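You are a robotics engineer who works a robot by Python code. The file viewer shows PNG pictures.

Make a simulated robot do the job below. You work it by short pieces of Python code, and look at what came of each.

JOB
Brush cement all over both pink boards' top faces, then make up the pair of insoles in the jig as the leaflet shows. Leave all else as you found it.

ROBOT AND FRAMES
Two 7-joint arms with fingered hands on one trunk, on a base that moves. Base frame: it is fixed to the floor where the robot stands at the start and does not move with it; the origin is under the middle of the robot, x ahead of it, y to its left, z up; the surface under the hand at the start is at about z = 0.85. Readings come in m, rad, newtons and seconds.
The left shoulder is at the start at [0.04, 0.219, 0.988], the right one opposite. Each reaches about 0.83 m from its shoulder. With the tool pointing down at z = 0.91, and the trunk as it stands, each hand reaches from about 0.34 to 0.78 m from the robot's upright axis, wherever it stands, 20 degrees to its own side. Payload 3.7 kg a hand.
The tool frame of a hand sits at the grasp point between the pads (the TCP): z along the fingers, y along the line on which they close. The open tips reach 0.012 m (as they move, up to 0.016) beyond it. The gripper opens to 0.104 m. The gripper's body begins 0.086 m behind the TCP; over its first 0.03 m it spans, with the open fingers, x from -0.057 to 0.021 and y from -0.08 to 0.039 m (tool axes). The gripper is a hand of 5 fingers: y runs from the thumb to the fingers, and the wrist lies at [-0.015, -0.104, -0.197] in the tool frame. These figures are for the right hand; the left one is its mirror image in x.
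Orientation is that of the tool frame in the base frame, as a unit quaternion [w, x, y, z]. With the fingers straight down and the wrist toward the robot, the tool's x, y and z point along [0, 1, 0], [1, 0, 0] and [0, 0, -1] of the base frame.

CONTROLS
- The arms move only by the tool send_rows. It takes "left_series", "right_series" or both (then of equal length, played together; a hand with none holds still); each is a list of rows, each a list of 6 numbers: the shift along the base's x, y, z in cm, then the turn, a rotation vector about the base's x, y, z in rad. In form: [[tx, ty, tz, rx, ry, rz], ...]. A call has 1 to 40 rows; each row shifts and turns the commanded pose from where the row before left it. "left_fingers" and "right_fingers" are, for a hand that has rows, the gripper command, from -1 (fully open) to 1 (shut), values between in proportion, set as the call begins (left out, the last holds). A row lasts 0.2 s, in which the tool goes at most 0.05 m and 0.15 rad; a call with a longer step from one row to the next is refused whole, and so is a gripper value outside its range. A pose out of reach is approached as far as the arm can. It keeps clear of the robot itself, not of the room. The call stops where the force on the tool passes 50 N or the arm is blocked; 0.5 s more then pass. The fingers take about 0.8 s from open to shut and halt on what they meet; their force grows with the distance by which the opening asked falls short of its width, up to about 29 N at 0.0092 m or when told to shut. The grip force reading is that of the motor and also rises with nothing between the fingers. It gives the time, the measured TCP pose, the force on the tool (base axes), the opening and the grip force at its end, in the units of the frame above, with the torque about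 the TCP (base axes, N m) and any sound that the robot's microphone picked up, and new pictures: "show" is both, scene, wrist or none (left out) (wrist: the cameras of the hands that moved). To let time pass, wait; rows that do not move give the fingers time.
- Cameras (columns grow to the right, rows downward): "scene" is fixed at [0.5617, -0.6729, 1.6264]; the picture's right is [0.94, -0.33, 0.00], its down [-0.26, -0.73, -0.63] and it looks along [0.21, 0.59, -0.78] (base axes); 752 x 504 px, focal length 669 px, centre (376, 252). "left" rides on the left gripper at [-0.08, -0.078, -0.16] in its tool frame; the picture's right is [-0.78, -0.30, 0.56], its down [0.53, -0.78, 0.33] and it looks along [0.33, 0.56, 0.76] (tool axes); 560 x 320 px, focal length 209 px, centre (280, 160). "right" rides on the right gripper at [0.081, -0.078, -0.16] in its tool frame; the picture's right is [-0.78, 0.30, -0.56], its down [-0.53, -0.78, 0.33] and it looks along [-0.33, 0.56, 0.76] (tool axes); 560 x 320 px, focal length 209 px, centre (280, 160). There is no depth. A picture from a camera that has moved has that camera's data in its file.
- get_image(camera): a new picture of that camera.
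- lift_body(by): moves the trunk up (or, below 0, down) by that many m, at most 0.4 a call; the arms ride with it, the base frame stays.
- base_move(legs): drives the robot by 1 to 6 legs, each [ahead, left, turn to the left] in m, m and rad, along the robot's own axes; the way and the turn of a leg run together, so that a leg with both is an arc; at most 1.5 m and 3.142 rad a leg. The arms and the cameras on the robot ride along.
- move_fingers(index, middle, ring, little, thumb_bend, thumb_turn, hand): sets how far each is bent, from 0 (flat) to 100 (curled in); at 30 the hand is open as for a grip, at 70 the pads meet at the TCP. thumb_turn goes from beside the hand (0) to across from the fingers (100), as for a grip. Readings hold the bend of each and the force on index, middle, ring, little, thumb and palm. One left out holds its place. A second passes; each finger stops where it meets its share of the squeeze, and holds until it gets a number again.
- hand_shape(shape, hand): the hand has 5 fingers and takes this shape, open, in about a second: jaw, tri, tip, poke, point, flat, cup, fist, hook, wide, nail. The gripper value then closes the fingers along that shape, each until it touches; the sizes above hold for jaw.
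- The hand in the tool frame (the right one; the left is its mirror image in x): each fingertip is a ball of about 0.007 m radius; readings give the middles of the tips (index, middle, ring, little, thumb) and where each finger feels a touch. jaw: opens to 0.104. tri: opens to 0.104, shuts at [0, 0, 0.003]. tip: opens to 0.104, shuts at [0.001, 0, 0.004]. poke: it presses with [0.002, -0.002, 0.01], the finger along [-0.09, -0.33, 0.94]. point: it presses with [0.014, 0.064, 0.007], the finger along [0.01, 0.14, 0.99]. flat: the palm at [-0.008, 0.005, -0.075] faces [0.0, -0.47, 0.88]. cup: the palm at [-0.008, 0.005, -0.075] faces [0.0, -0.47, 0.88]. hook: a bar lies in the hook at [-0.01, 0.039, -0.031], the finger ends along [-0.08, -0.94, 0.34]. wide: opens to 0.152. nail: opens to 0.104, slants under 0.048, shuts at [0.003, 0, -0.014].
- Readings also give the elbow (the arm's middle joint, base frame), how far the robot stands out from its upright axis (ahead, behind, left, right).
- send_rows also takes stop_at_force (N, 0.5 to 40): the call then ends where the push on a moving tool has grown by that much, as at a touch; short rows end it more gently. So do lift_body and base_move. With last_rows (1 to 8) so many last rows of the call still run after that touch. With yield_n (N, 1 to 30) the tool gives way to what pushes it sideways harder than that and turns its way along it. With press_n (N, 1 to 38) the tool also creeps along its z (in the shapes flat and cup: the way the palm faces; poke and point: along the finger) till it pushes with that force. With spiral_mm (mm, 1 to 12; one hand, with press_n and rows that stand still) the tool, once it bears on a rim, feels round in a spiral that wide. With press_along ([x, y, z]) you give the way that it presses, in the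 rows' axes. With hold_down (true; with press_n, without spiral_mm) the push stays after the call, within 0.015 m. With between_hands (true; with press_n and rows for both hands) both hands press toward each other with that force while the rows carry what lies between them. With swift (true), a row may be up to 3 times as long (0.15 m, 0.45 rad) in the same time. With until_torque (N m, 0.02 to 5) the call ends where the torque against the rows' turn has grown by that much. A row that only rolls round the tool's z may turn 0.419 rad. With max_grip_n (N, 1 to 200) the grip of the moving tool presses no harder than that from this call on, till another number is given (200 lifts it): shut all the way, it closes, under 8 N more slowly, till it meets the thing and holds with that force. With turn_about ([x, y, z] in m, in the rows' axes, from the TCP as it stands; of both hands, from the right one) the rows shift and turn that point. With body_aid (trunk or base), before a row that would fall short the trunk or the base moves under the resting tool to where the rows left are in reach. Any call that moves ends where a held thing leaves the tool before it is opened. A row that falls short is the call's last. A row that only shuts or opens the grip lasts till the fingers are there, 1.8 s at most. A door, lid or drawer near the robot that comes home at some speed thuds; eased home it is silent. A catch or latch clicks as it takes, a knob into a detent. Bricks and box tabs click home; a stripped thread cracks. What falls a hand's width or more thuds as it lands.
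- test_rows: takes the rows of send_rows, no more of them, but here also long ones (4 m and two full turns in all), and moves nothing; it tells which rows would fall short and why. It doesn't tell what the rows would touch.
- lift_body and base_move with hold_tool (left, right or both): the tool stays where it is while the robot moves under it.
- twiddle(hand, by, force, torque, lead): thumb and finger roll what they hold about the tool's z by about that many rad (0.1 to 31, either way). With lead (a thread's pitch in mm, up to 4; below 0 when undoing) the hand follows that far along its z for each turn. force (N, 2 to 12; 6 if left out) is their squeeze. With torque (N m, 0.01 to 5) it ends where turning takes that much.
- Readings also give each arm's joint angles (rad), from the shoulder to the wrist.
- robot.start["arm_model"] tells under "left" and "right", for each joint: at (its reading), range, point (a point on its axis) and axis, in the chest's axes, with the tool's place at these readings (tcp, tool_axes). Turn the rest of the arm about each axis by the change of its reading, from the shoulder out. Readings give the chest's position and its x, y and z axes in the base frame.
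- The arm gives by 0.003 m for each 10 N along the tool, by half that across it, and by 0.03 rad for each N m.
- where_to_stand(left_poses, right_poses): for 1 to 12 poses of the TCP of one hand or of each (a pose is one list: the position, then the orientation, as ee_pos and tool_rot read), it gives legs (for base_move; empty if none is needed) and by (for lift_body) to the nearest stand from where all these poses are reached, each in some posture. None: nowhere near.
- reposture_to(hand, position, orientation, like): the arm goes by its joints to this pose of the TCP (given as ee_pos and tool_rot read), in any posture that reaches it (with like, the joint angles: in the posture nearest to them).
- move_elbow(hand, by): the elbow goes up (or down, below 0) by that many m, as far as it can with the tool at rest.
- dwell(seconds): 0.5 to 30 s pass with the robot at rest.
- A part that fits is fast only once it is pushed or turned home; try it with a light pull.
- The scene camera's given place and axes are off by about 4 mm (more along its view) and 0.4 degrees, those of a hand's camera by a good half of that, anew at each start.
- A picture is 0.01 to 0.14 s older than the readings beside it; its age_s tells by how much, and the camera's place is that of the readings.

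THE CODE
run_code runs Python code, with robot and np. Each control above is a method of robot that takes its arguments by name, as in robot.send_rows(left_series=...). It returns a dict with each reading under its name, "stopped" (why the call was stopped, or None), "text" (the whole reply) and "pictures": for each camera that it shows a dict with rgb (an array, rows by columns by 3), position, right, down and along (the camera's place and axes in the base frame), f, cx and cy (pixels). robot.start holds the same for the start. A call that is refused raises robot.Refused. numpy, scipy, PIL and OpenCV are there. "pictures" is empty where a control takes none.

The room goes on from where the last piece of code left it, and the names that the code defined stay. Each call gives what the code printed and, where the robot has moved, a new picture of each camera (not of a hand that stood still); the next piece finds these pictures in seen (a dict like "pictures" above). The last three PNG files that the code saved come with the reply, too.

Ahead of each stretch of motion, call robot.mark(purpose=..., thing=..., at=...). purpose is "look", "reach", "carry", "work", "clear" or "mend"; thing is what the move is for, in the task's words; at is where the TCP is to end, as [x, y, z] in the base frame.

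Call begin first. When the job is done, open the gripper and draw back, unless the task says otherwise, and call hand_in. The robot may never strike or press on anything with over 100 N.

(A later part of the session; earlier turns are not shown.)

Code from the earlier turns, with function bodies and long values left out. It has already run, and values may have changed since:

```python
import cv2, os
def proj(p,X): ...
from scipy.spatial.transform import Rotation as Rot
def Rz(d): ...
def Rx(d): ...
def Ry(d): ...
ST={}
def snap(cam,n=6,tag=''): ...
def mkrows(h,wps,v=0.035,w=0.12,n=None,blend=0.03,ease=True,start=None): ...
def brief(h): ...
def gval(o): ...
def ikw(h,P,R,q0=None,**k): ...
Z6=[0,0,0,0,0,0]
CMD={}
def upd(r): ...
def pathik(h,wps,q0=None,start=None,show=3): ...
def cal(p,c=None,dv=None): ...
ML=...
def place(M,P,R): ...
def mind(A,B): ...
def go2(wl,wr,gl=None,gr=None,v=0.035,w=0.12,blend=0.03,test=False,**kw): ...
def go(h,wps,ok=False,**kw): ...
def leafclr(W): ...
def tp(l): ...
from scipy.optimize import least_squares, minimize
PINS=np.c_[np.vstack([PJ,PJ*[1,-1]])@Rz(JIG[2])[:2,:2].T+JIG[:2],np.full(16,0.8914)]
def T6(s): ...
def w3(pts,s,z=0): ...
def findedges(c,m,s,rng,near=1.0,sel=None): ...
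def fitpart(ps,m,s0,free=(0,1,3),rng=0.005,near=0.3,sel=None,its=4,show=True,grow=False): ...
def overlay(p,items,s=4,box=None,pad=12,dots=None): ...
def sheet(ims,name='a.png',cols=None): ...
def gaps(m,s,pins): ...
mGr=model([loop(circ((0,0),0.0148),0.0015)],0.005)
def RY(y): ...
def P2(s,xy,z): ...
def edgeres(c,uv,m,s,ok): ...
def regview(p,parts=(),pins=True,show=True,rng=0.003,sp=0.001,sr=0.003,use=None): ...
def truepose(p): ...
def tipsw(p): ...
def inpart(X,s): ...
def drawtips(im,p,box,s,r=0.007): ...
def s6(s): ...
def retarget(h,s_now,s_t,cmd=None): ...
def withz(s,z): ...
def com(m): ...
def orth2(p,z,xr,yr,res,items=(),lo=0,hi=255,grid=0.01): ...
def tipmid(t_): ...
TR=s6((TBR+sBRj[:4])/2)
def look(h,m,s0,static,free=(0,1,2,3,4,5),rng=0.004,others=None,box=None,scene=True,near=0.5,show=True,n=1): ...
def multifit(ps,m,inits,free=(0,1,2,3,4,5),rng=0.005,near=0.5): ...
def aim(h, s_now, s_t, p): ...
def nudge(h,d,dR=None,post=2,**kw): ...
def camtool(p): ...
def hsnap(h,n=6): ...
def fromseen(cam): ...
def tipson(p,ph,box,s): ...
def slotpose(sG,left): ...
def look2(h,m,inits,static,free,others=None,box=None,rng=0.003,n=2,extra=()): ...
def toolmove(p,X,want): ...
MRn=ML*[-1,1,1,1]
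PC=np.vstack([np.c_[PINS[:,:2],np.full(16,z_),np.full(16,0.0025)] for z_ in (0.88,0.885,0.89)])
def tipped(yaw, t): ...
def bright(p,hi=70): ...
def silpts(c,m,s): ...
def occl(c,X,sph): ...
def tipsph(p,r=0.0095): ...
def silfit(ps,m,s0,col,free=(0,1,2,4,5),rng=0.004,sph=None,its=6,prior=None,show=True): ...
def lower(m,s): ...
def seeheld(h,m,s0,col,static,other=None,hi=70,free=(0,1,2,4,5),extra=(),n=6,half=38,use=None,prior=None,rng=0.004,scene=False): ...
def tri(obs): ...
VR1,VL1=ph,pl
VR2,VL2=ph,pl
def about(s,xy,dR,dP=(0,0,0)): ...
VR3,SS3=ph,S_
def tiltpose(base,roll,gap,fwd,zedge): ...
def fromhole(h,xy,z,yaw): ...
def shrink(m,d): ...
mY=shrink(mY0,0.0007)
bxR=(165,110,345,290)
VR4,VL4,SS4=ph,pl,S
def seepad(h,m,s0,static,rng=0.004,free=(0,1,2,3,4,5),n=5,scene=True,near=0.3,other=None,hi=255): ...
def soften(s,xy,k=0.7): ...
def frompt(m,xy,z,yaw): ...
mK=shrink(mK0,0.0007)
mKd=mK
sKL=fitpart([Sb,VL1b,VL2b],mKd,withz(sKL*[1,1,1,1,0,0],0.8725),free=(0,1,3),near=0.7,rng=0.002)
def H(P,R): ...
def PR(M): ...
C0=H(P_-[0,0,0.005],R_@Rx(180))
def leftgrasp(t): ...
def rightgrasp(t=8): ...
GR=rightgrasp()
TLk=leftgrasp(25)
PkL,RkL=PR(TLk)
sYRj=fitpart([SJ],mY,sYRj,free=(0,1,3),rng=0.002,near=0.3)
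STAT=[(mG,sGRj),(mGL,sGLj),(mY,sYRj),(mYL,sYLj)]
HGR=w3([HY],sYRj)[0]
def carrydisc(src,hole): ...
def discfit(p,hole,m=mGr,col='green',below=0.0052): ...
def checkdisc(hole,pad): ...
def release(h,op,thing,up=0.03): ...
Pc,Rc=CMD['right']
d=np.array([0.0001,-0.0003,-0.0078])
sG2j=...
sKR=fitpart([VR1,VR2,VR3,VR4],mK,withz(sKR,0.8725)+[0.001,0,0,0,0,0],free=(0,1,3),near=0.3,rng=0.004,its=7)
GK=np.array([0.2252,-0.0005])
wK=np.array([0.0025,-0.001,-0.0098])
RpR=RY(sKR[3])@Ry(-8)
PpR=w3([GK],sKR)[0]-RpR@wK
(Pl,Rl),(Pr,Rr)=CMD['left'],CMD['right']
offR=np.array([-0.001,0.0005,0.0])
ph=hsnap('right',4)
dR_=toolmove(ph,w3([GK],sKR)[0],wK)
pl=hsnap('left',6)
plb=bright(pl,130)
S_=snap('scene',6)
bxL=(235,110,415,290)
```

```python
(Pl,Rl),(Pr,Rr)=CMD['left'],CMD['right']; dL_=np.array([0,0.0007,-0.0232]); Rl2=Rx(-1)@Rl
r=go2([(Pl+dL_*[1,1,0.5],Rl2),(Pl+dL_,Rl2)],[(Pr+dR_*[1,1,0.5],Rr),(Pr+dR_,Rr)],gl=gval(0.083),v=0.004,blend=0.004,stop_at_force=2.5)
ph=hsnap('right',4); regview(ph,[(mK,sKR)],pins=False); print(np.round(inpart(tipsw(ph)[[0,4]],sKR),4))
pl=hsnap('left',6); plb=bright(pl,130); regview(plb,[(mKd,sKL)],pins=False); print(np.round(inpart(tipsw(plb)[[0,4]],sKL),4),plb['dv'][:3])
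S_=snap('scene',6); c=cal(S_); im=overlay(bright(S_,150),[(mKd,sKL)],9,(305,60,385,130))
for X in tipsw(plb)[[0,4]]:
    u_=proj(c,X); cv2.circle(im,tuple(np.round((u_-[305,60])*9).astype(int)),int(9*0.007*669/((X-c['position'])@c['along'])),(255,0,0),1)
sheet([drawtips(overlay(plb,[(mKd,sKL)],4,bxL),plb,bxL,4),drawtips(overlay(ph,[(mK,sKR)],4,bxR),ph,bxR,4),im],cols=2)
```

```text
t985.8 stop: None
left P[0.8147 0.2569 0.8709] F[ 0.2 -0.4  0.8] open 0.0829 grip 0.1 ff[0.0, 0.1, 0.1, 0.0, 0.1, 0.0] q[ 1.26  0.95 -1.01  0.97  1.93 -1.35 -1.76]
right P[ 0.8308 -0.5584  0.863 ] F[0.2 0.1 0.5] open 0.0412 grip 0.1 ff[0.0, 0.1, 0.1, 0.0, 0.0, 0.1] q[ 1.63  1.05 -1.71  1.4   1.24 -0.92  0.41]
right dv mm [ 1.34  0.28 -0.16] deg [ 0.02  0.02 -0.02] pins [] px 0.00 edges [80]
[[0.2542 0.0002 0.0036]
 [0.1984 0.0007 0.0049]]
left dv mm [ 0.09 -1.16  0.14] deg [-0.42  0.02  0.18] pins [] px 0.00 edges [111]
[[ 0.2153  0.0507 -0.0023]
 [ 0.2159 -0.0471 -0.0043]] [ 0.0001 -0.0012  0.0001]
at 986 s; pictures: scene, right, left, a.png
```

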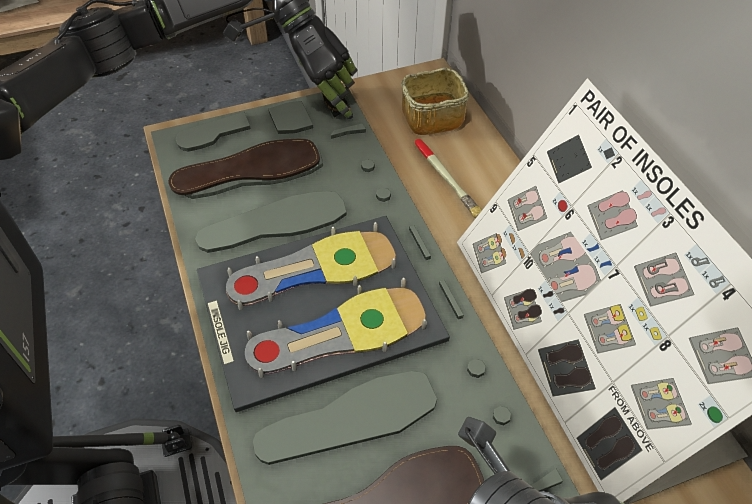

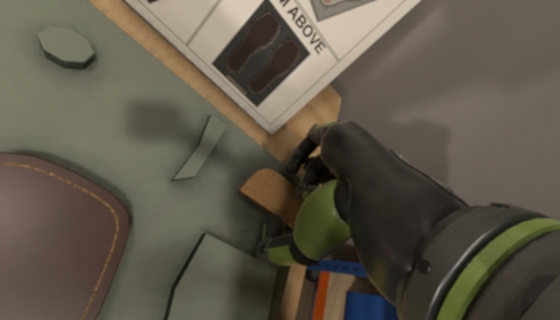

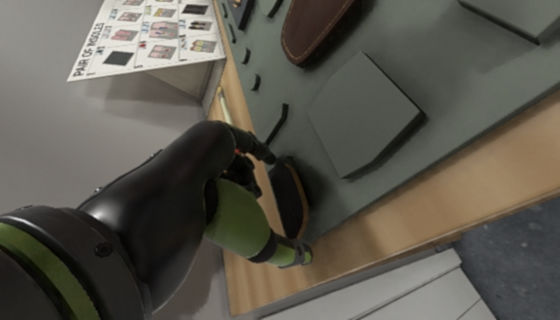

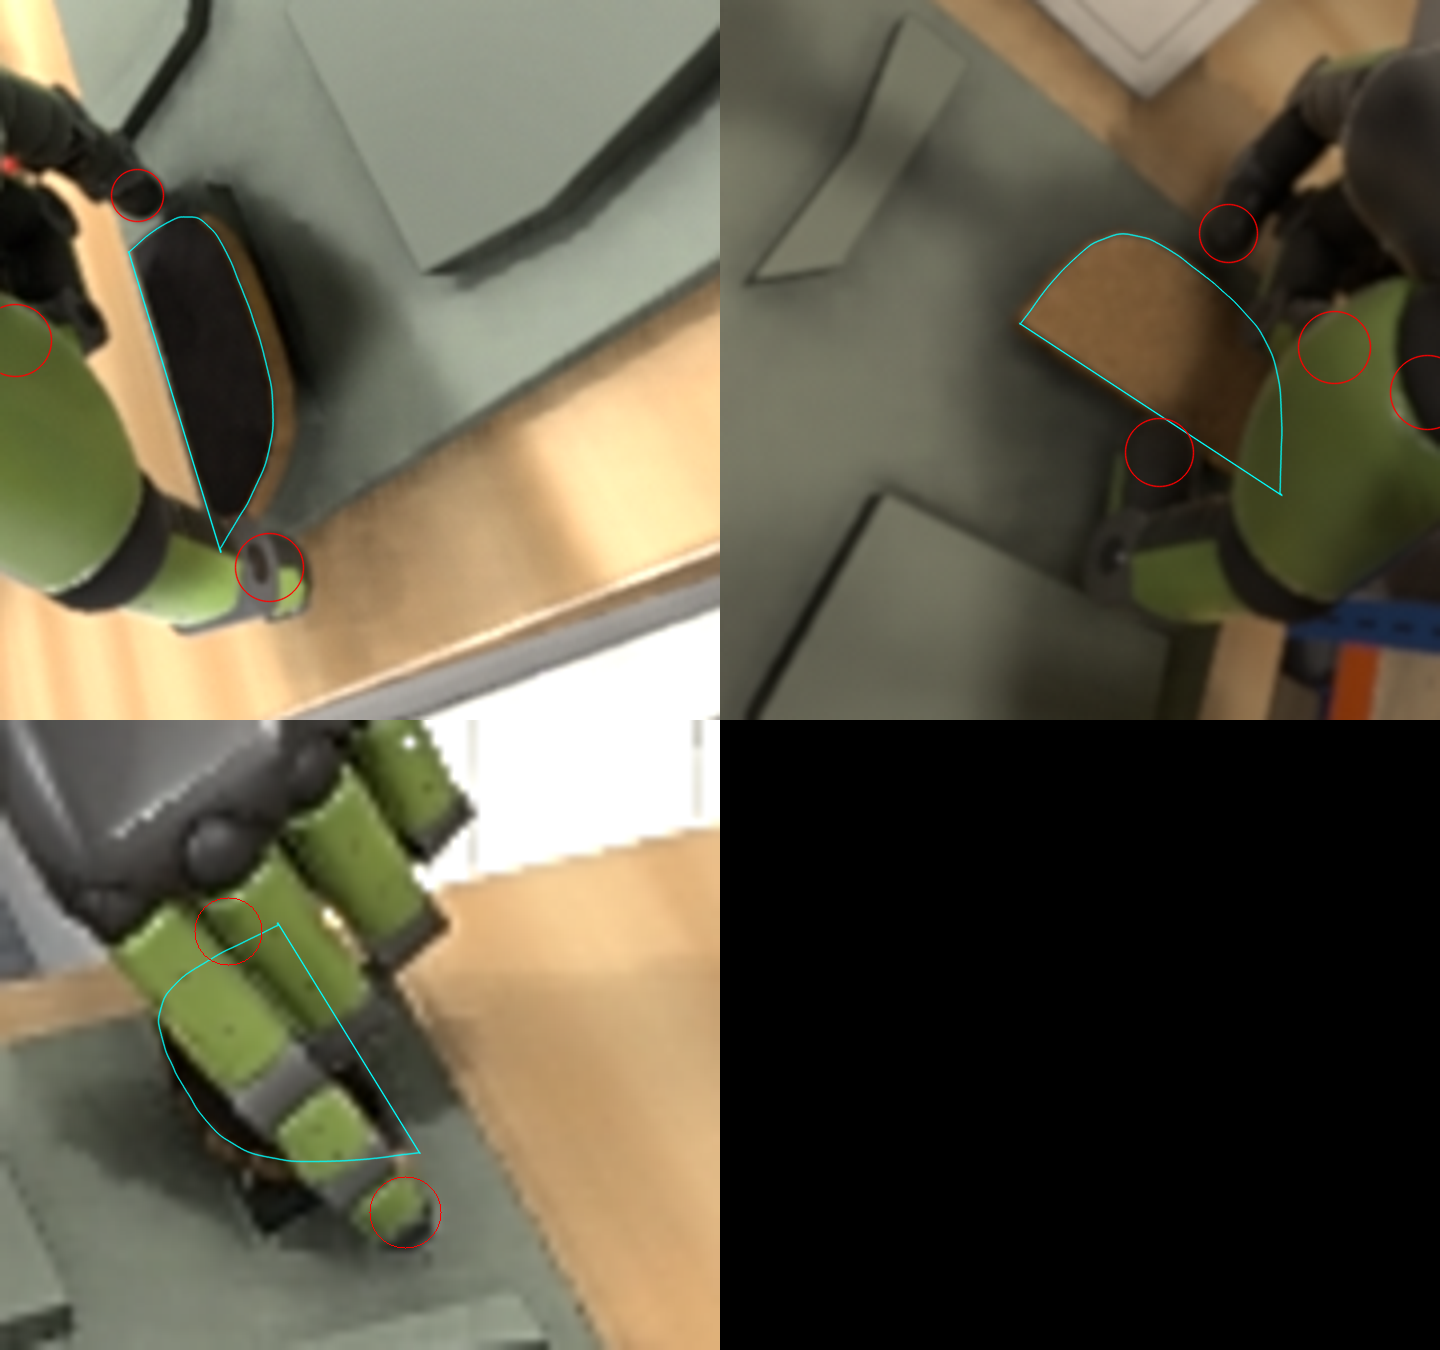

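```python
(Pl,Rl),(Pr,Rr)=CMD['left'],CMD['right']
r=upd(robot.send_rows(left_series=[[-0.07,0.15,0.05,0,0,0],Z6,Z6],right_series=[[-0.05,0,0,0,0,0],Z6,Z6],left_fingers=1.0,right_fingers=1.0,max_grip_n=5))
CMD['left']=(Pl+[-0.0007,0.0015,0.0005],Rl); CMD['right']=(Pr+[-0.0005,0,0],Rr)
print(brief('left'));print(brief('right'))
okk=ST['left_opening']>0.06 and ST['right_opening']>0.022
if okk:
    robot.mark(purpose='carry',thing='cork toes',at=[0.772,-0.207,0.873])
    (Pl,Rl),(Pr,Rr)=CMD['left'],CMD['right']
    r=go2([(Pl+[0,0,0.025],Rl)],[(Pr+[0,0,0.025],Rr)],v=0.006)
ph=hsnap('right',4); pl=hsnap('left',6); S_=snap('scene',6); plb=bright(pl,130)
up=np.r_[0,0,0.025*okk,0,0,0]
a=multifit([ph],mK,[sKR+up],free=(0,1,3,4,5),rng=0.004,near=0.2); b=multifit([plb,bright(S_,130)],mKd,[sKL+up],rng=0.004,near=0.6)
sheet([drawtips(overlay(plb,[(mKd,b)],4,bxL),pl,bxL,4),drawtips(overlay(ph,[(mK,a)],4,bxR),ph,bxR,4)])
print(inpart(tipsw(ph)[[0,4]],a),inpart(tipsw(pl)[[0,4]],b))
```

```text
left P[0.8146 0.2591 0.8738] F[ 0.2 -0.1 -0.3] open 0.0679 grip 5.2 ff[3.5, 0.0, 0.1, 0.1, 3.4, 0.1] q[ 1.26  0.96 -1.    0.97  1.93 -1.35 -1.76]
right P[ 0.8307 -0.5584  0.8634] F[-0.2 -0.1 -1.2] open 0.0304 grip 4.5 ff[4.1, 0.0, 0.1, 0.0, 3.9, 0.0] q[ 1.63  1.05 -1.71  1.4   1.24 -0.92  0.41]
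t988.4 stop: None
left P[0.8144 0.26   0.8991] F[ 0.2 -0.4 -0.2] open 0.0673 grip 4.6 ff[4.7, 0.0, 0.0, 0.1, 4.7, 0.1] q[ 1.3   0.96 -1.    0.97  1.92 -1.39 -1.72]
right P[ 0.8306 -0.5579  0.8874] F[ 0.2 -1.  -0.3] open 0.0287 grip 5.4 ff[5.4, 0.0, 0.0, 0.1, 5.3, 0.1] q[ 1.67  1.05 -1.68  1.4   1.26 -0.98  0.38]
score 65 [ 0.605  -0.5582  0.8975  1.1147  0.1429 -2.1005]
score 83 [  1.0301   0.278    0.8921 184.1461  -1.8977  -0.8914]
[[ 0.2478 -0.0001  0.0046]
 [ 0.2026 -0.0011  0.0056]] [[ 0.2149  0.044  -0.0033]
 [ 0.2137 -0.0399 -0.005 ]]
at 988 s; pictures: scene, right, left, a.png
```

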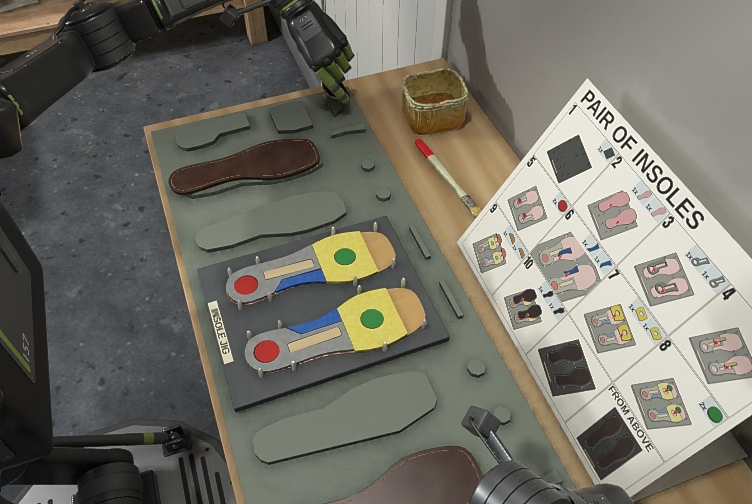

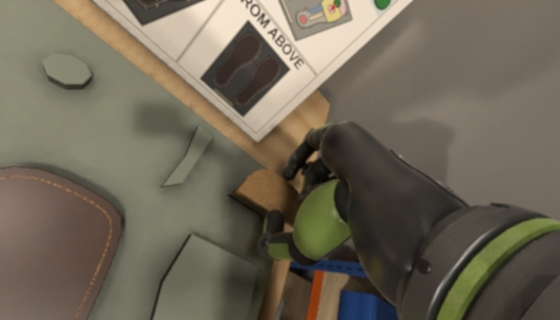

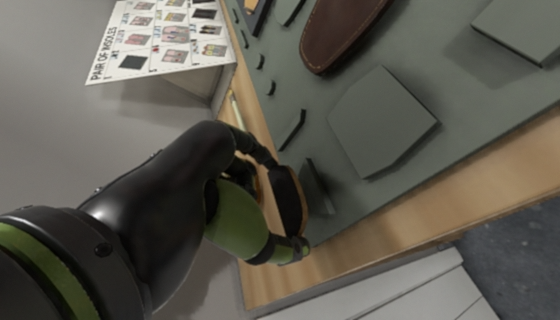

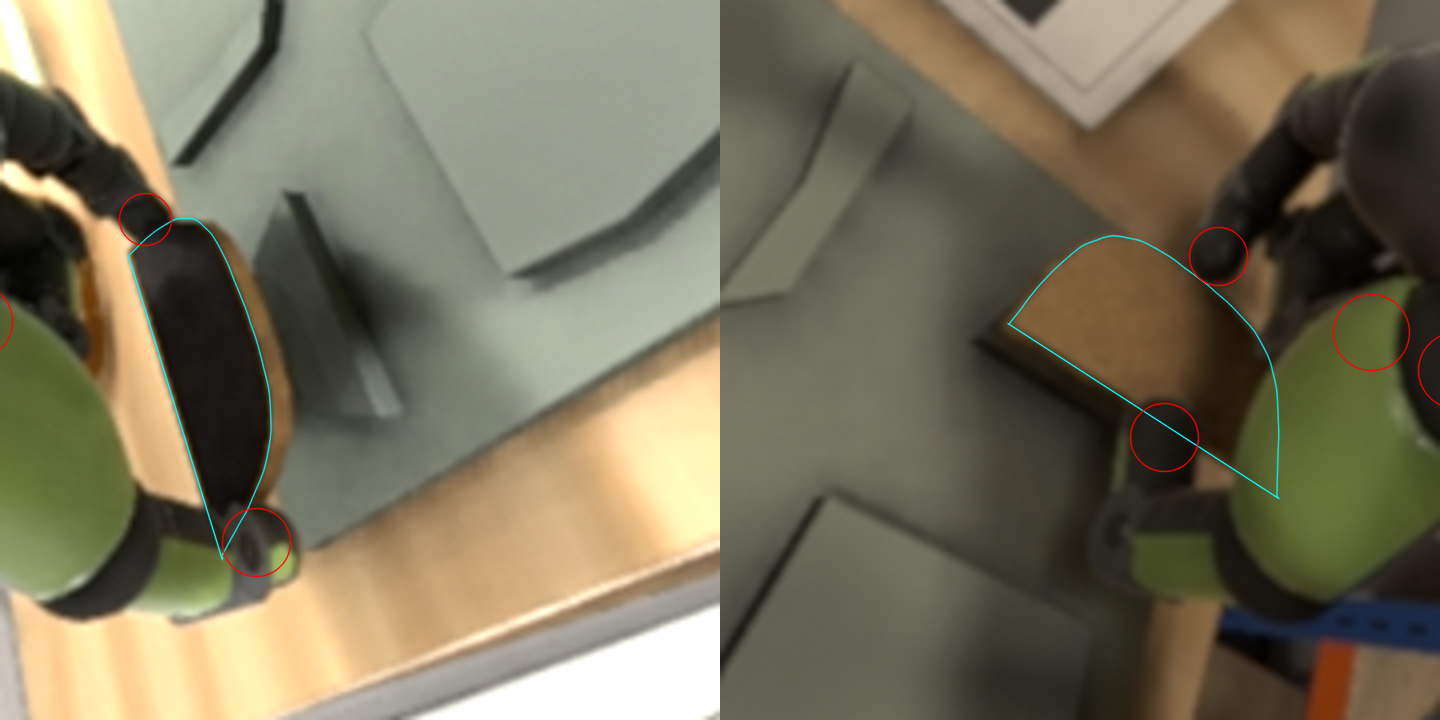

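```python
KRh=(a.copy(),CMD['right'])
# cork in the left tool frame (true), from the last look
P_,R_=T6(b); Cn=H(P_-0.005*R_[:,2],R_@Rx(180)); TLn=H(*truepose(pl)); GL_=np.linalg.inv(Cn)@TLn
print(np.round(GL_,4)); print(np.round(np.linalg.inv(C0)@TLk,4))
GL_=np.linalg.inv(C0)@TLk
def hopose(pos,az,el,sp):
    Rc_=Rz(az)@Rx(-el)@Ry(sp)@np.array([[0,-1,0],[0,0,-1],[1,0,0.]]); return H(np.array(pos)-Rc_@[0.225,0,0],Rc_)
Pl,Rl=CMD['left']
PtR=w3([GK],withz(TR,0.91))[0]; RtR=RY(1.7)@Ry(-8)
qR1=ikw('right',PtR,RtR,np.array([1.75,0.41,-1.71,1.77,1.06,-1.5,1.3]))[0]
for pos,az,el,sp in [((0.70,-0.05,1.07),0,15,30),((0.70,-0.05,1.07),0,25,35),((0.70,-0.05,1.10),0,30,45),((0.72,-0.05,1.07),10,20,45),((0.70,-0.05,1.07),0,15,15)]:
    Ch=hopose(pos,az,el,sp); A_,B_=PR(Ch@GL_),PR(Ch@GR)
    wl=[(Pl+[-0.01,-0.02,0.05],Rl),A_]
    q,_,w=pathik('left',wl,show=0)
    q2,_,w2=pathik('right',[(PtR+[0,-0.02,0.05],RtR),(B_[0]+0.05*Ch[:3,2],B_[1]),B_],q0=qR1,start=(PtR,RtR),show=0)
    # lowest point of the hands along the way
    rows=mkrows('left',wl,start=CMD['left']); P,R=Pl.copy(),Rl; lo=9
    for x in rows[3:]:
        P=P+np.array(x[:3])/100; R=Rot.from_rotvec(x[3:]).as_matrix()@R; W=place(ML,P,R); lo=min(lo,(W[:,2]-W[:,3]).min())
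    W=place(MRn,*B_)
    print(pos,az,el,sp,'L',np.round(w,2),np.round(q,2),'lo %.3f'%lo,'R',np.round(w2,2),np.round(q2,2),'lo %.3f'%(W[:,2]-W[:,3]).min(),'clr to right at toe %.3f'%mind(place(ML,*A_),place(MRn,PtR,RtR)))
```

```text
[[-0.8936  0.0211 -0.4483  0.2159]
 [-0.0059 -0.9994 -0.0354 -0.0039]
 [-0.4488 -0.029   0.8932 -0.0036]
 [ 0.      0.      0.      1.    ]]
[[-0.9063  0.     -0.4226  0.2165]
 [-0.     -1.     -0.      0.0007]
 [-0.4226 -0.      0.9063 -0.0067]
 [ 0.      0.      0.      1.    ]]
(0.7, -0.05, 1.07) 0 15 30 L [0.   0.53] [ 1.24  1.05 -0.98  1.89  2.02 -0.83  1.39] lo 0.899 R [0.   0.46] [ 1.11  0.53 -1.11  1.88  0.47 -0.08  1.23] lo 0.982 clr to right at toe 0.040
(0.7, -0.05, 1.07) 0 25 35 L [0.   0.47] [ 1.04  1.   -0.82  1.85  2.14 -0.82  1.32] lo 0.899 R [0.  0.5] [ 1.29  0.57 -1.21  1.91  0.75 -0.27  1.11] lo 1.023 clr to right at toe 0.038
(0.7, -0.05, 1.1) 0 30 45 L [0.   0.37] [ 1.06  0.92 -0.75  1.76  2.24 -0.97  1.41] lo 0.901 R [0.   0.54] [ 1.47  0.56 -1.24  1.93  0.87 -0.5   1.26] lo 1.063 clr to right at toe 0.042
(0.72, -0.05, 1.07) 10 20 45 L [0.  0.5] [ 1.22  1.02 -0.97  1.84  2.04 -0.84  1.62] lo 0.899 R [0.   0.57] [ 1.3   0.54 -1.21  1.74  1.75 -0.21  0.29] lo 1.017 clr to right at toe 0.044
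(0.7, -0.05, 1.07) 0 15 15 L [0.   0.51] [ 1.16  1.1  -0.96  2.    1.86 -0.61  1.33] lo 0.899 R [0.   0.45] [ 1.18  0.54 -1.22  1.77  0.51  0.19  1.02] lo 0.970 clr to right at toe 0.041
at 988 s; pictures: none, as the robot has not moved
```

```python
Ch=hopose((0.70,-0.04,1.09),0,28,40); A_,B_=PR(Ch@GL_),PR(Ch@GR)
# target: straight edge just ahead of the pad's front edge
print(mY['polys'][0][:,0].max(),mK['polys'][0][:,0].min())
tK=withz(TR,0.8808); yf=inpart(w3([[0.2073,0]],sYRj),tK)[0,0]; print(yf)
tK[:2]+=Rz(tK[3])[:2,:2]@[yf+0.0012-0.2075,0]; print(gaps(mK,tK,PINS[[8,12]]))
aK,cmdK=KRh
Pq,Rq=retarget('right',soften(aK,GK,0.5),withz(tK,0.8808+0.02),cmd=cmdK)
(Pl,Rl),(Pr,Rr)=CMD['left'],CMD['right']
wl=[(Pl+[-0.01,-0.02,0.05],Rl),(A_[0]+[0,0.09,0],A_[1])]
wr=[(Pr+[-0.01,0.02,0.035],Rr),(Pq+[0,-0.03,0.03],Rq),(Pq+[0,0,0.012],Rq)]
go2(wl,wr,test=True)
go2(wl,wr,v=0.03,w=0.12)
r=go('right',[(Pq,Rq)],v=0.005,post=1)
k1=seepad('right',mK,withz(tK,0.9008),STAT,hi=150)
print(w3([GK],k1),w3([GK],tK),gaps(mK,k1,PINS[[8,12]]))
```

```text
0.20772907802304483 0.20715694968761728
0.2063930497149123
[0.0043 0.0049]
every row is in reach
left fingertips at the last pose, as now bent (base frame): [[0.723, 0.035, 1.059], [0.702, 0.107, 1.067], [0.692, 0.115, 1.055], [0.687, 0.12, 1.045], [0.659, 0.062, 1.106]]
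right fingertips at the last pose, as now bent (base frame): [[0.793, -0.204, 0.916], [0.769, -0.21, 0.961], [0.768, -0.225, 0.97], [0.767, -0.236, 0.976], [0.748, -0.205, 0.918]]
t994.1 stop: None
left P[0.6941 0.0524 1.0812] F[-0.4  0.7  0.3] open 0.0672 grip 4.8 ff[4.5, 0.1, 0.0, 0.0, 4.5, 0.0] q[ 1.23  1.2  -1.06  1.65  2.62 -1.01  0.98]
right P[ 0.7728 -0.209   0.9035] F[0.8 0.4 0. ] open 0.0289 grip 5.6 ff[6.6, 0.1, 0.0, 0.0, 6.6, 0.2] q[ 1.72  0.43 -1.69  1.71  1.03 -1.4   1.27]
t996.0 stop: None right P[ 0.7723 -0.2094  0.8909] F[-0.2  0.3  0.3] open 0.0289 grip 5.6 ff[6.6, 0.0, 0.0, 0.0, 6.4, 0.0] q[ 1.7   0.43 -1.7   1.71  1.   -1.39  1.28]
right dv mm [-0.14  0.3  -0.57] deg [0.12 0.03 0.05] pins [0, 4, 5, 9, 12, 13] px 0.38 edges [3, 39, 143, 213]
pose [ 0.5483 -0.2104  0.8812  1.3851 -3.6283 -4.9722] res 0.16 mm n [60, 67] 
tips [[0.2454, 0.0011, 0.0064], [0.2003, -0.0004, 0.0098]]
[[ 0.773  -0.2054  0.8955]] [[ 0.7716 -0.2059  0.8808]] [0.0043 0.004 ]
at 996 s; pictures: scene, right, left, a.png
```

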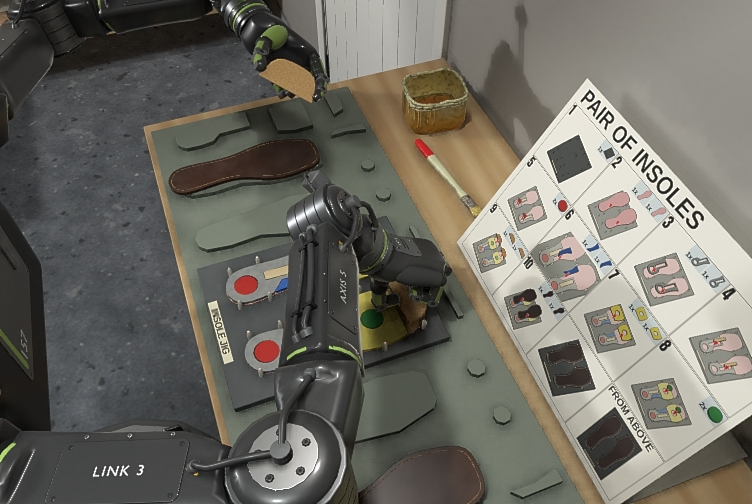

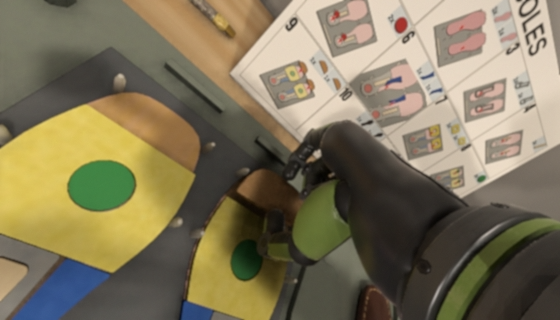

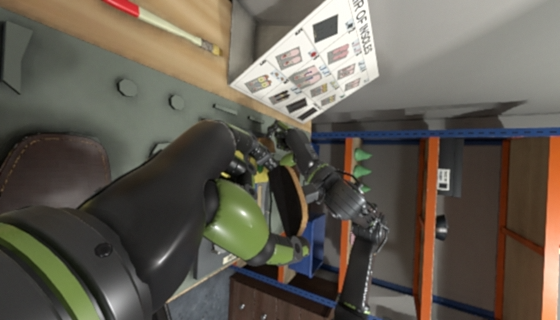

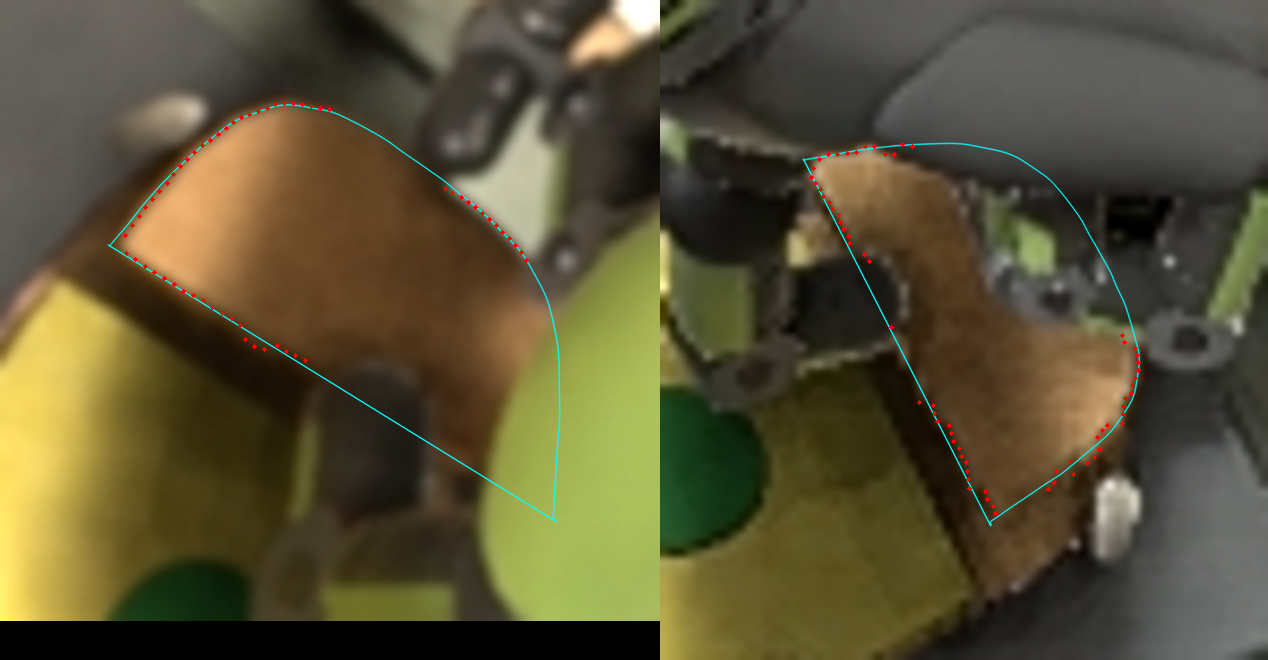

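```python
def fitprior(ps,m,s0,xy,sig,rng=0.003,near=0.3,its=7,sph=None):
    # fit about the point xy of the part, with a prior (x,y,z,yaw,pitch,roll)
    s0=s6(s0); x=np.zeros(6); cs=[cal(p) for p in ps]
    mk=lambda x: about(s0,xy,Rz(x[3]*1000)@Ry(x[4]*1000)@Rx(x[5]*1000),x[:3])
    for it in range(its):
        s=mk(x); E=[]
        for c in cs:
            sel=None if sph is None else ~occl(c,w3(m['p'],s),sph)
            X,N,w,ok,d=findedges(c,m,s,rng if it<its-2 else min(rng,0.002),near,sel); E.append((c,proj(c,X[ok]),ok,w[ok]))
        def f(x):
            s_=mk(x); r=np.concatenate([w*edgeres(c,uv,m,s_,ok) for c,uv,ok,w in E]); r=np.sign(r)*0.0005*np.sqrt(np.log1p((r/0.0005)**2))
            return np.r_[r,x*[1,1,1,1000,1000,1000]/np.array(sig)*0.0012]
        x=least_squares(f,x,x_scale=0.001).x
    s=mk(x); fitpart.E=E; print('pose',np.round(s,4),'c',w3([xy],s)[0],'n',[int(e[2].sum()) for e in E]); return s
ps=seepad.ps; T=tipsw(ps[0])[[0,4]]; Rn=truepose(ps[0])[1]; c0=T.mean(0)+Rn@[0,0,0.0053]; print(T,c0)
s0=withz(tK,c0[2]); s0[:2]+=c0[:2]-w3([GK],s0)[0][:2]
for sub in ([0],[0,1]):
    k1=fitprior([ps[i] for i in sub],mK,s0,GK,[0.002,0.002,0.0005,2,2,5],sph=tipsph(ps[0]))
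    print(np.round(inpart(T,k1),4).tolist(),gaps(mK,k1,PINS[[8,12]]))
sheet([overlay(p_,[(mK,k1)],660,pad=16,dots=e[1]) for p_,e in zip(ps,fitpart.E)],cols=2)
```

```text
[[ 0.7926 -0.2029  0.903 ]
 [ 0.7475 -0.2051  0.9037]] [ 0.7702 -0.2046  0.8981]
pose [ 0.5466 -0.2124  0.8956  2.2096 -0.637  -3.1097] c [ 0.7717 -0.2042  0.8982] n [54]
[[0.2463, -0.0002, 0.0046], [0.2011, -0.0007, 0.0058]] [0.0057 0.0034]
pose [ 0.5472 -0.2123  0.8973  2.0232 -0.0858 -4.0041] c [ 0.7723 -0.2049  0.8977] n [52, 63]
[[0.2456, 0.0004, 0.0054], [0.2004, -0.0003, 0.0061]] [0.0049 0.0038]
at 996 s; pictures: a.png
```

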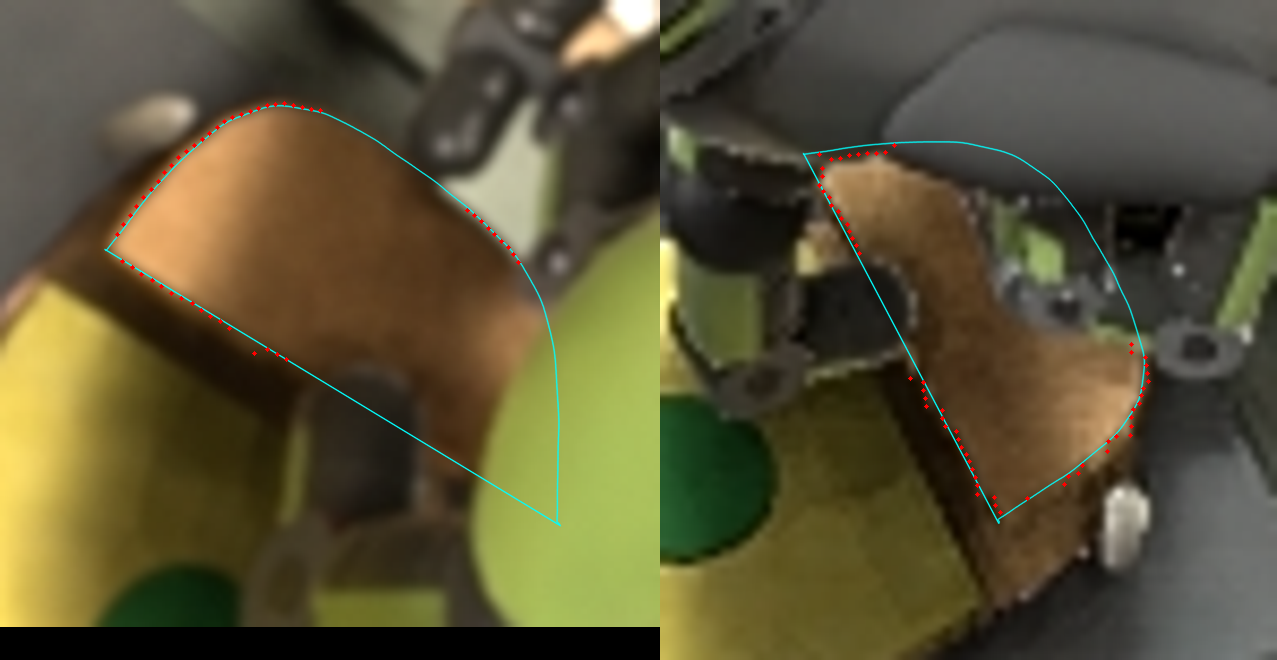

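```python
Pq,Rq=retarget('right',soften(k1,GK,0.8),withz(tK,0.8808+0.0065)); Pc,Rc=CMD['right']; print(Pq-Pc)
r=go('right',[(np.r_[Pq[:2],Pc[2]-0.001],Rq),(Pq,Rq)],v=0.003,w=0.03,post=1,stop_at_force=2,blend=0.002)
def seecork(m,t,G,pins,pad):
    a=hsnap('right',5); regview(a,STAT); ps=[bright(a,150),bright(snap('scene',5),150)]
    T=tipsw(a)[[0,4]]; Rn=truepose(a)[1]; c0=T.mean(0)+Rn@[0,0,seecork.below]
    s0=withz(t,c0[2]); s0[:2]+=c0[:2]-w3([G],s0)[0][:2]+[0.001,0]
    k=fitprior(ps,m,s0,G,[0.002,0.002,0.0007,2,2,5],sph=tipsph(a))
    print('tips z',T[:,2],'target',w3([G],t)[0],'gaps',gaps(m,k,PINS[pins]),'edge in pad frame',np.round(inpart(w3([[0.2075,0.035],[0.2075,-0.035]],k),pad),4).tolist())
    sheet([overlay(p_,[(m,k)],660,pad=16,dots=e[1]) for p_,e in zip(ps,fitpart.E)],cols=2); seecork.ps=ps; return k
seecork.below=0.0057
k2=seecork(mK,tK,GK,[8,12],sYRj)
```

```text
[-0.0007 -0.0008 -0.0106]
t997.9 stop: None right P[ 0.7718 -0.2094  0.8818] F[-0.1  0.6  0.6] open 0.0289 grip 5.0 ff[6.4, 0.1, 0.0, 0.0, 6.5, 0.1] q[ 1.66  0.47 -1.69  1.73  0.99 -1.34  1.3 ]
right dv mm [ 0.01  0.42 -0.45] deg [ 0.17 -0.02 -0.02] pins [0, 4, 5, 12, 13] px 0.39 edges [2, 39, 139, 212]
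pose [ 0.5464 -0.2156  0.8862  2.526  -0.5383 -0.3736] c [ 0.7714 -0.2062  0.8884] n [54, 51]
tips z [0.8938 0.8945] target [ 0.7716 -0.2059  0.8808] gaps [0.004  0.0054] edge in pad frame [[0.2079, 0.0345, 0.0072], [0.2087, -0.0355, 0.0076]]
at 998 s; pictures: scene, right, a.png
```

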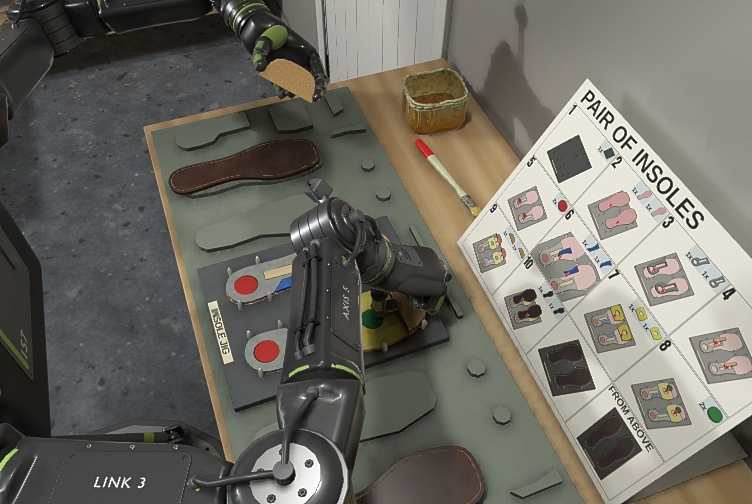

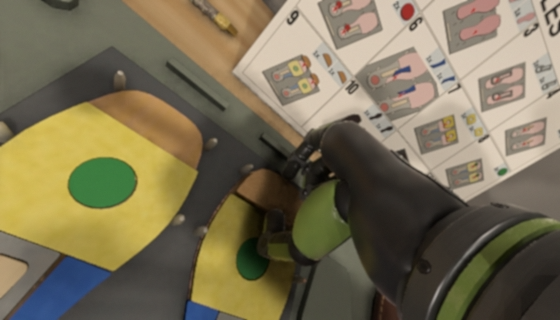

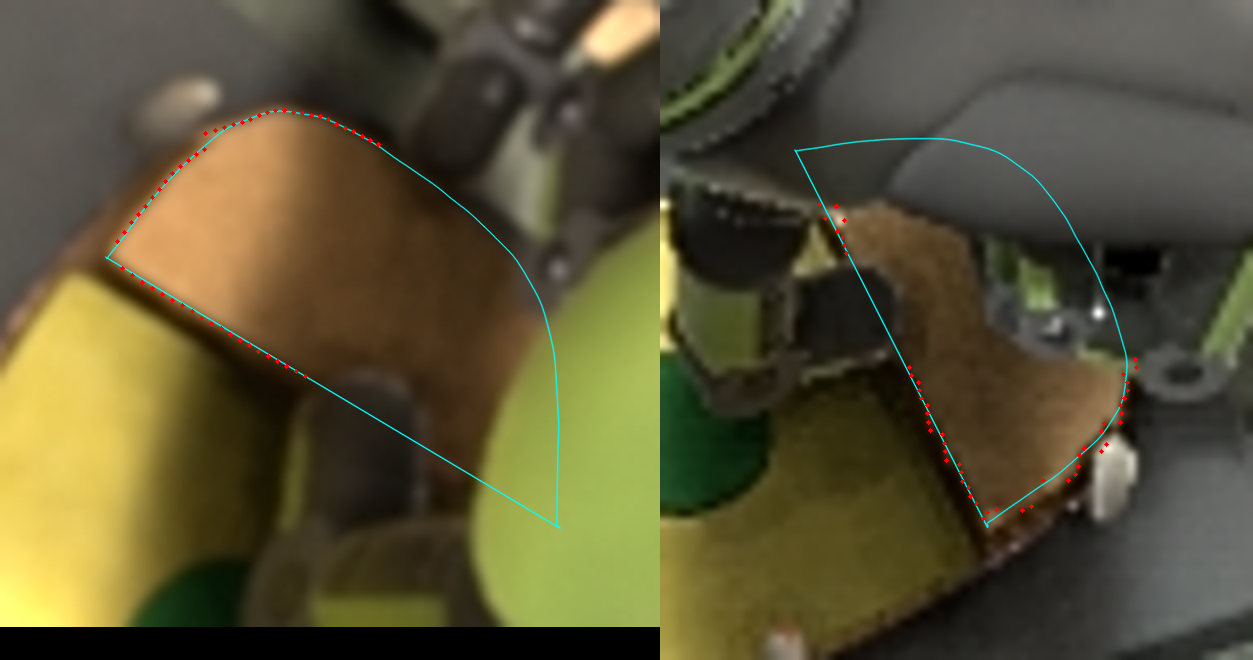

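```python
Pc,Rc=CMD['right']; Rn=Rz(-0.6)@Rc
r=go('right',[(Pc+[0.0003,0.0004,-0.002],Rn),(Pc+[0.0003,0.0004,-0.0048],Rn),(Pc+[-0.0006,0.0004,-0.0052],Rn)],v=0.002,post=2,stop_at_force=2,blend=0.0005)
k3=seecork(mK,tK,GK,[8,12],sYRj)
```

```text
t999.5 stop: None right P[ 0.7711 -0.2106  0.8761] F[-0.1  0.2 -0.7] open 0.0289 grip 5.1 ff[6.7, 0.1, 0.0, 0.0, 6.6, 0.0] q[ 1.66  0.47 -1.69  1.74  0.97 -1.35  1.32]
right dv mm [-0.46  1.44 -0.46] deg [0.1  0.02 0.03] pins [0, 4, 5, 12, 13] px 0.29 edges [1, 33, 142, 212]
pose [ 0.5457 -0.2151  0.8812  2.0664 -0.4288 -0.8143] c [ 0.7707 -0.2074  0.8829] n [62, 53]
tips z [0.888  0.8888] target [ 0.7716 -0.2059  0.8808] gaps [0.0033 0.0067] edge in pad frame [[0.2075, 0.0334, 0.0014], [0.2077, -0.0366, 0.0024]]
at 1000 s; pictures: scene, right, a.png
```

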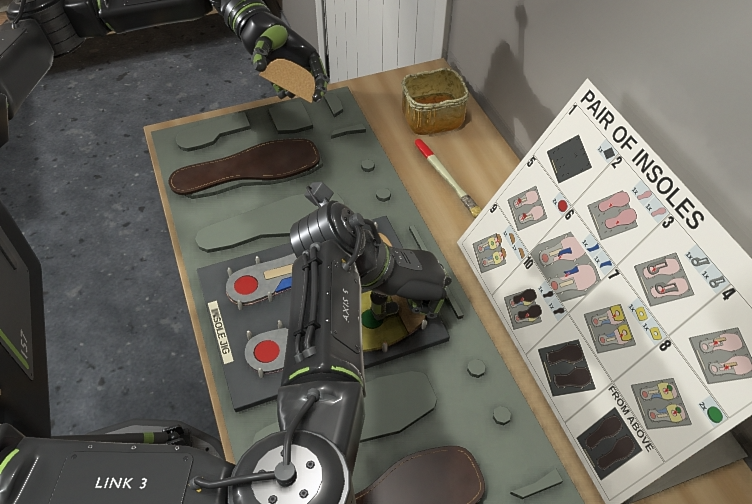

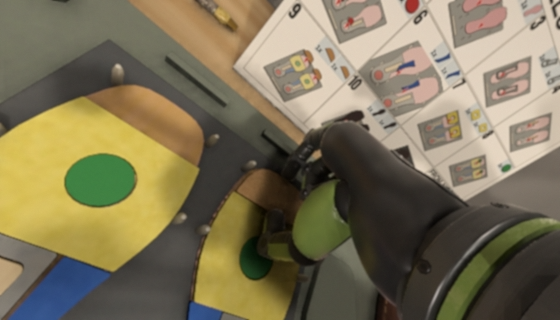

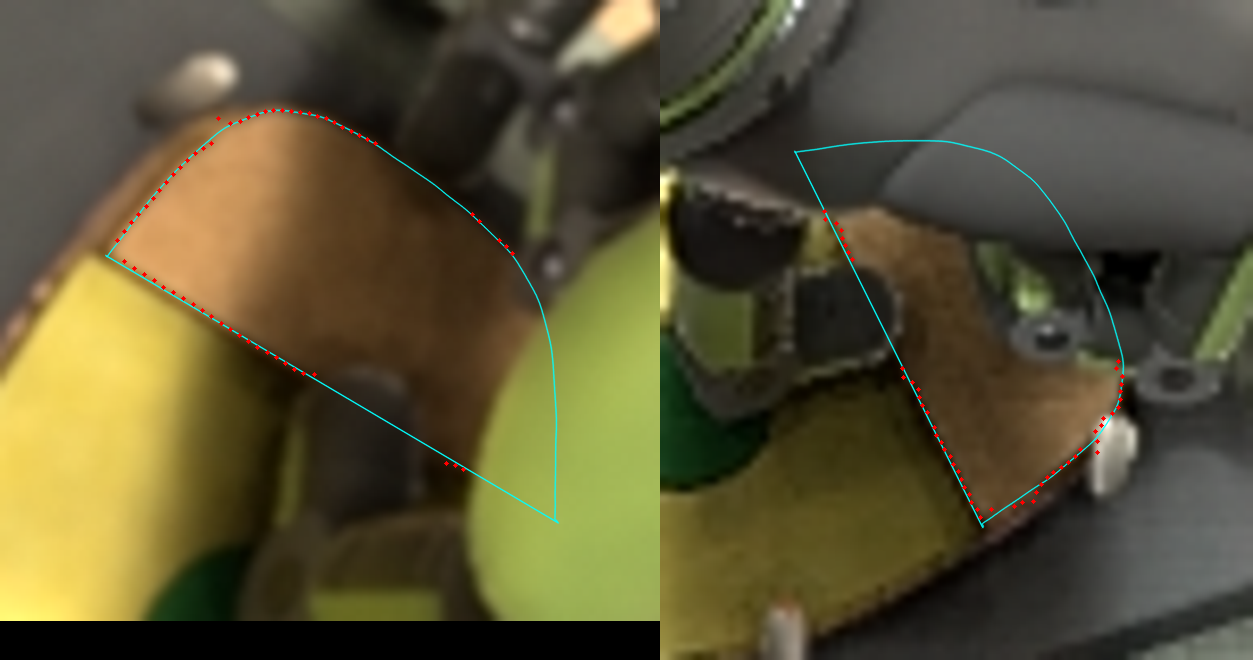

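```python
r=nudge('right',(0,0.0013,0),post=1)
release('right',0.042,'cork toe')
k4=seepad('right',mK,withz(tK,0.8808),STAT,hi=170,rng=0.003,free=(0,1,3))
print(w3([GK],k4),gaps(mK,k4,PINS[[8,12]]),np.round(inpart(w3([[0.2075,0.035],[0.2075,-0.035]],k4),sYRj),4).tolist())
sKRj=k4.copy()
```

```text
asked [0.  1.3 0. ] got [-0.1  1.7 -0.9] F [-0.4, -0.1, 0.1] ff [6.6, 0.1, 0.0, 0.1, 6.6, 0.0] None
t1002.7 stop: None right P[ 0.7707 -0.2094  0.9055] F[-0.4  0.1 -0.8] open 0.0414 grip 0.0 ff[0.0, 0.1, 0.0, 0.1, 0.0, 0.1] q[ 1.72  0.46 -1.67  1.73  1.05 -1.37  1.29]
right dv mm [-0.12 -0.39  0.08] deg [ 0.18 -0.05  0.06] pins [0, 4, 5, 8, 12, 13] px 0.27 edges [21, 60, 168, 228]
pose [ 0.545  -0.2129  0.8808  1.9677  0.      0.    ] res 0.22 mm n [99, 94] 
tips [[0.2535, 0.0002, 0.0376], [0.1973, -0.0006, 0.0387]]
[[ 0.7701 -0.2057  0.8808]] [0.0051 0.0053] [[0.207, 0.0352, 0.0], [0.2071, -0.0348, 0.0]]
at 1003 s; pictures: scene, right, a.png
```

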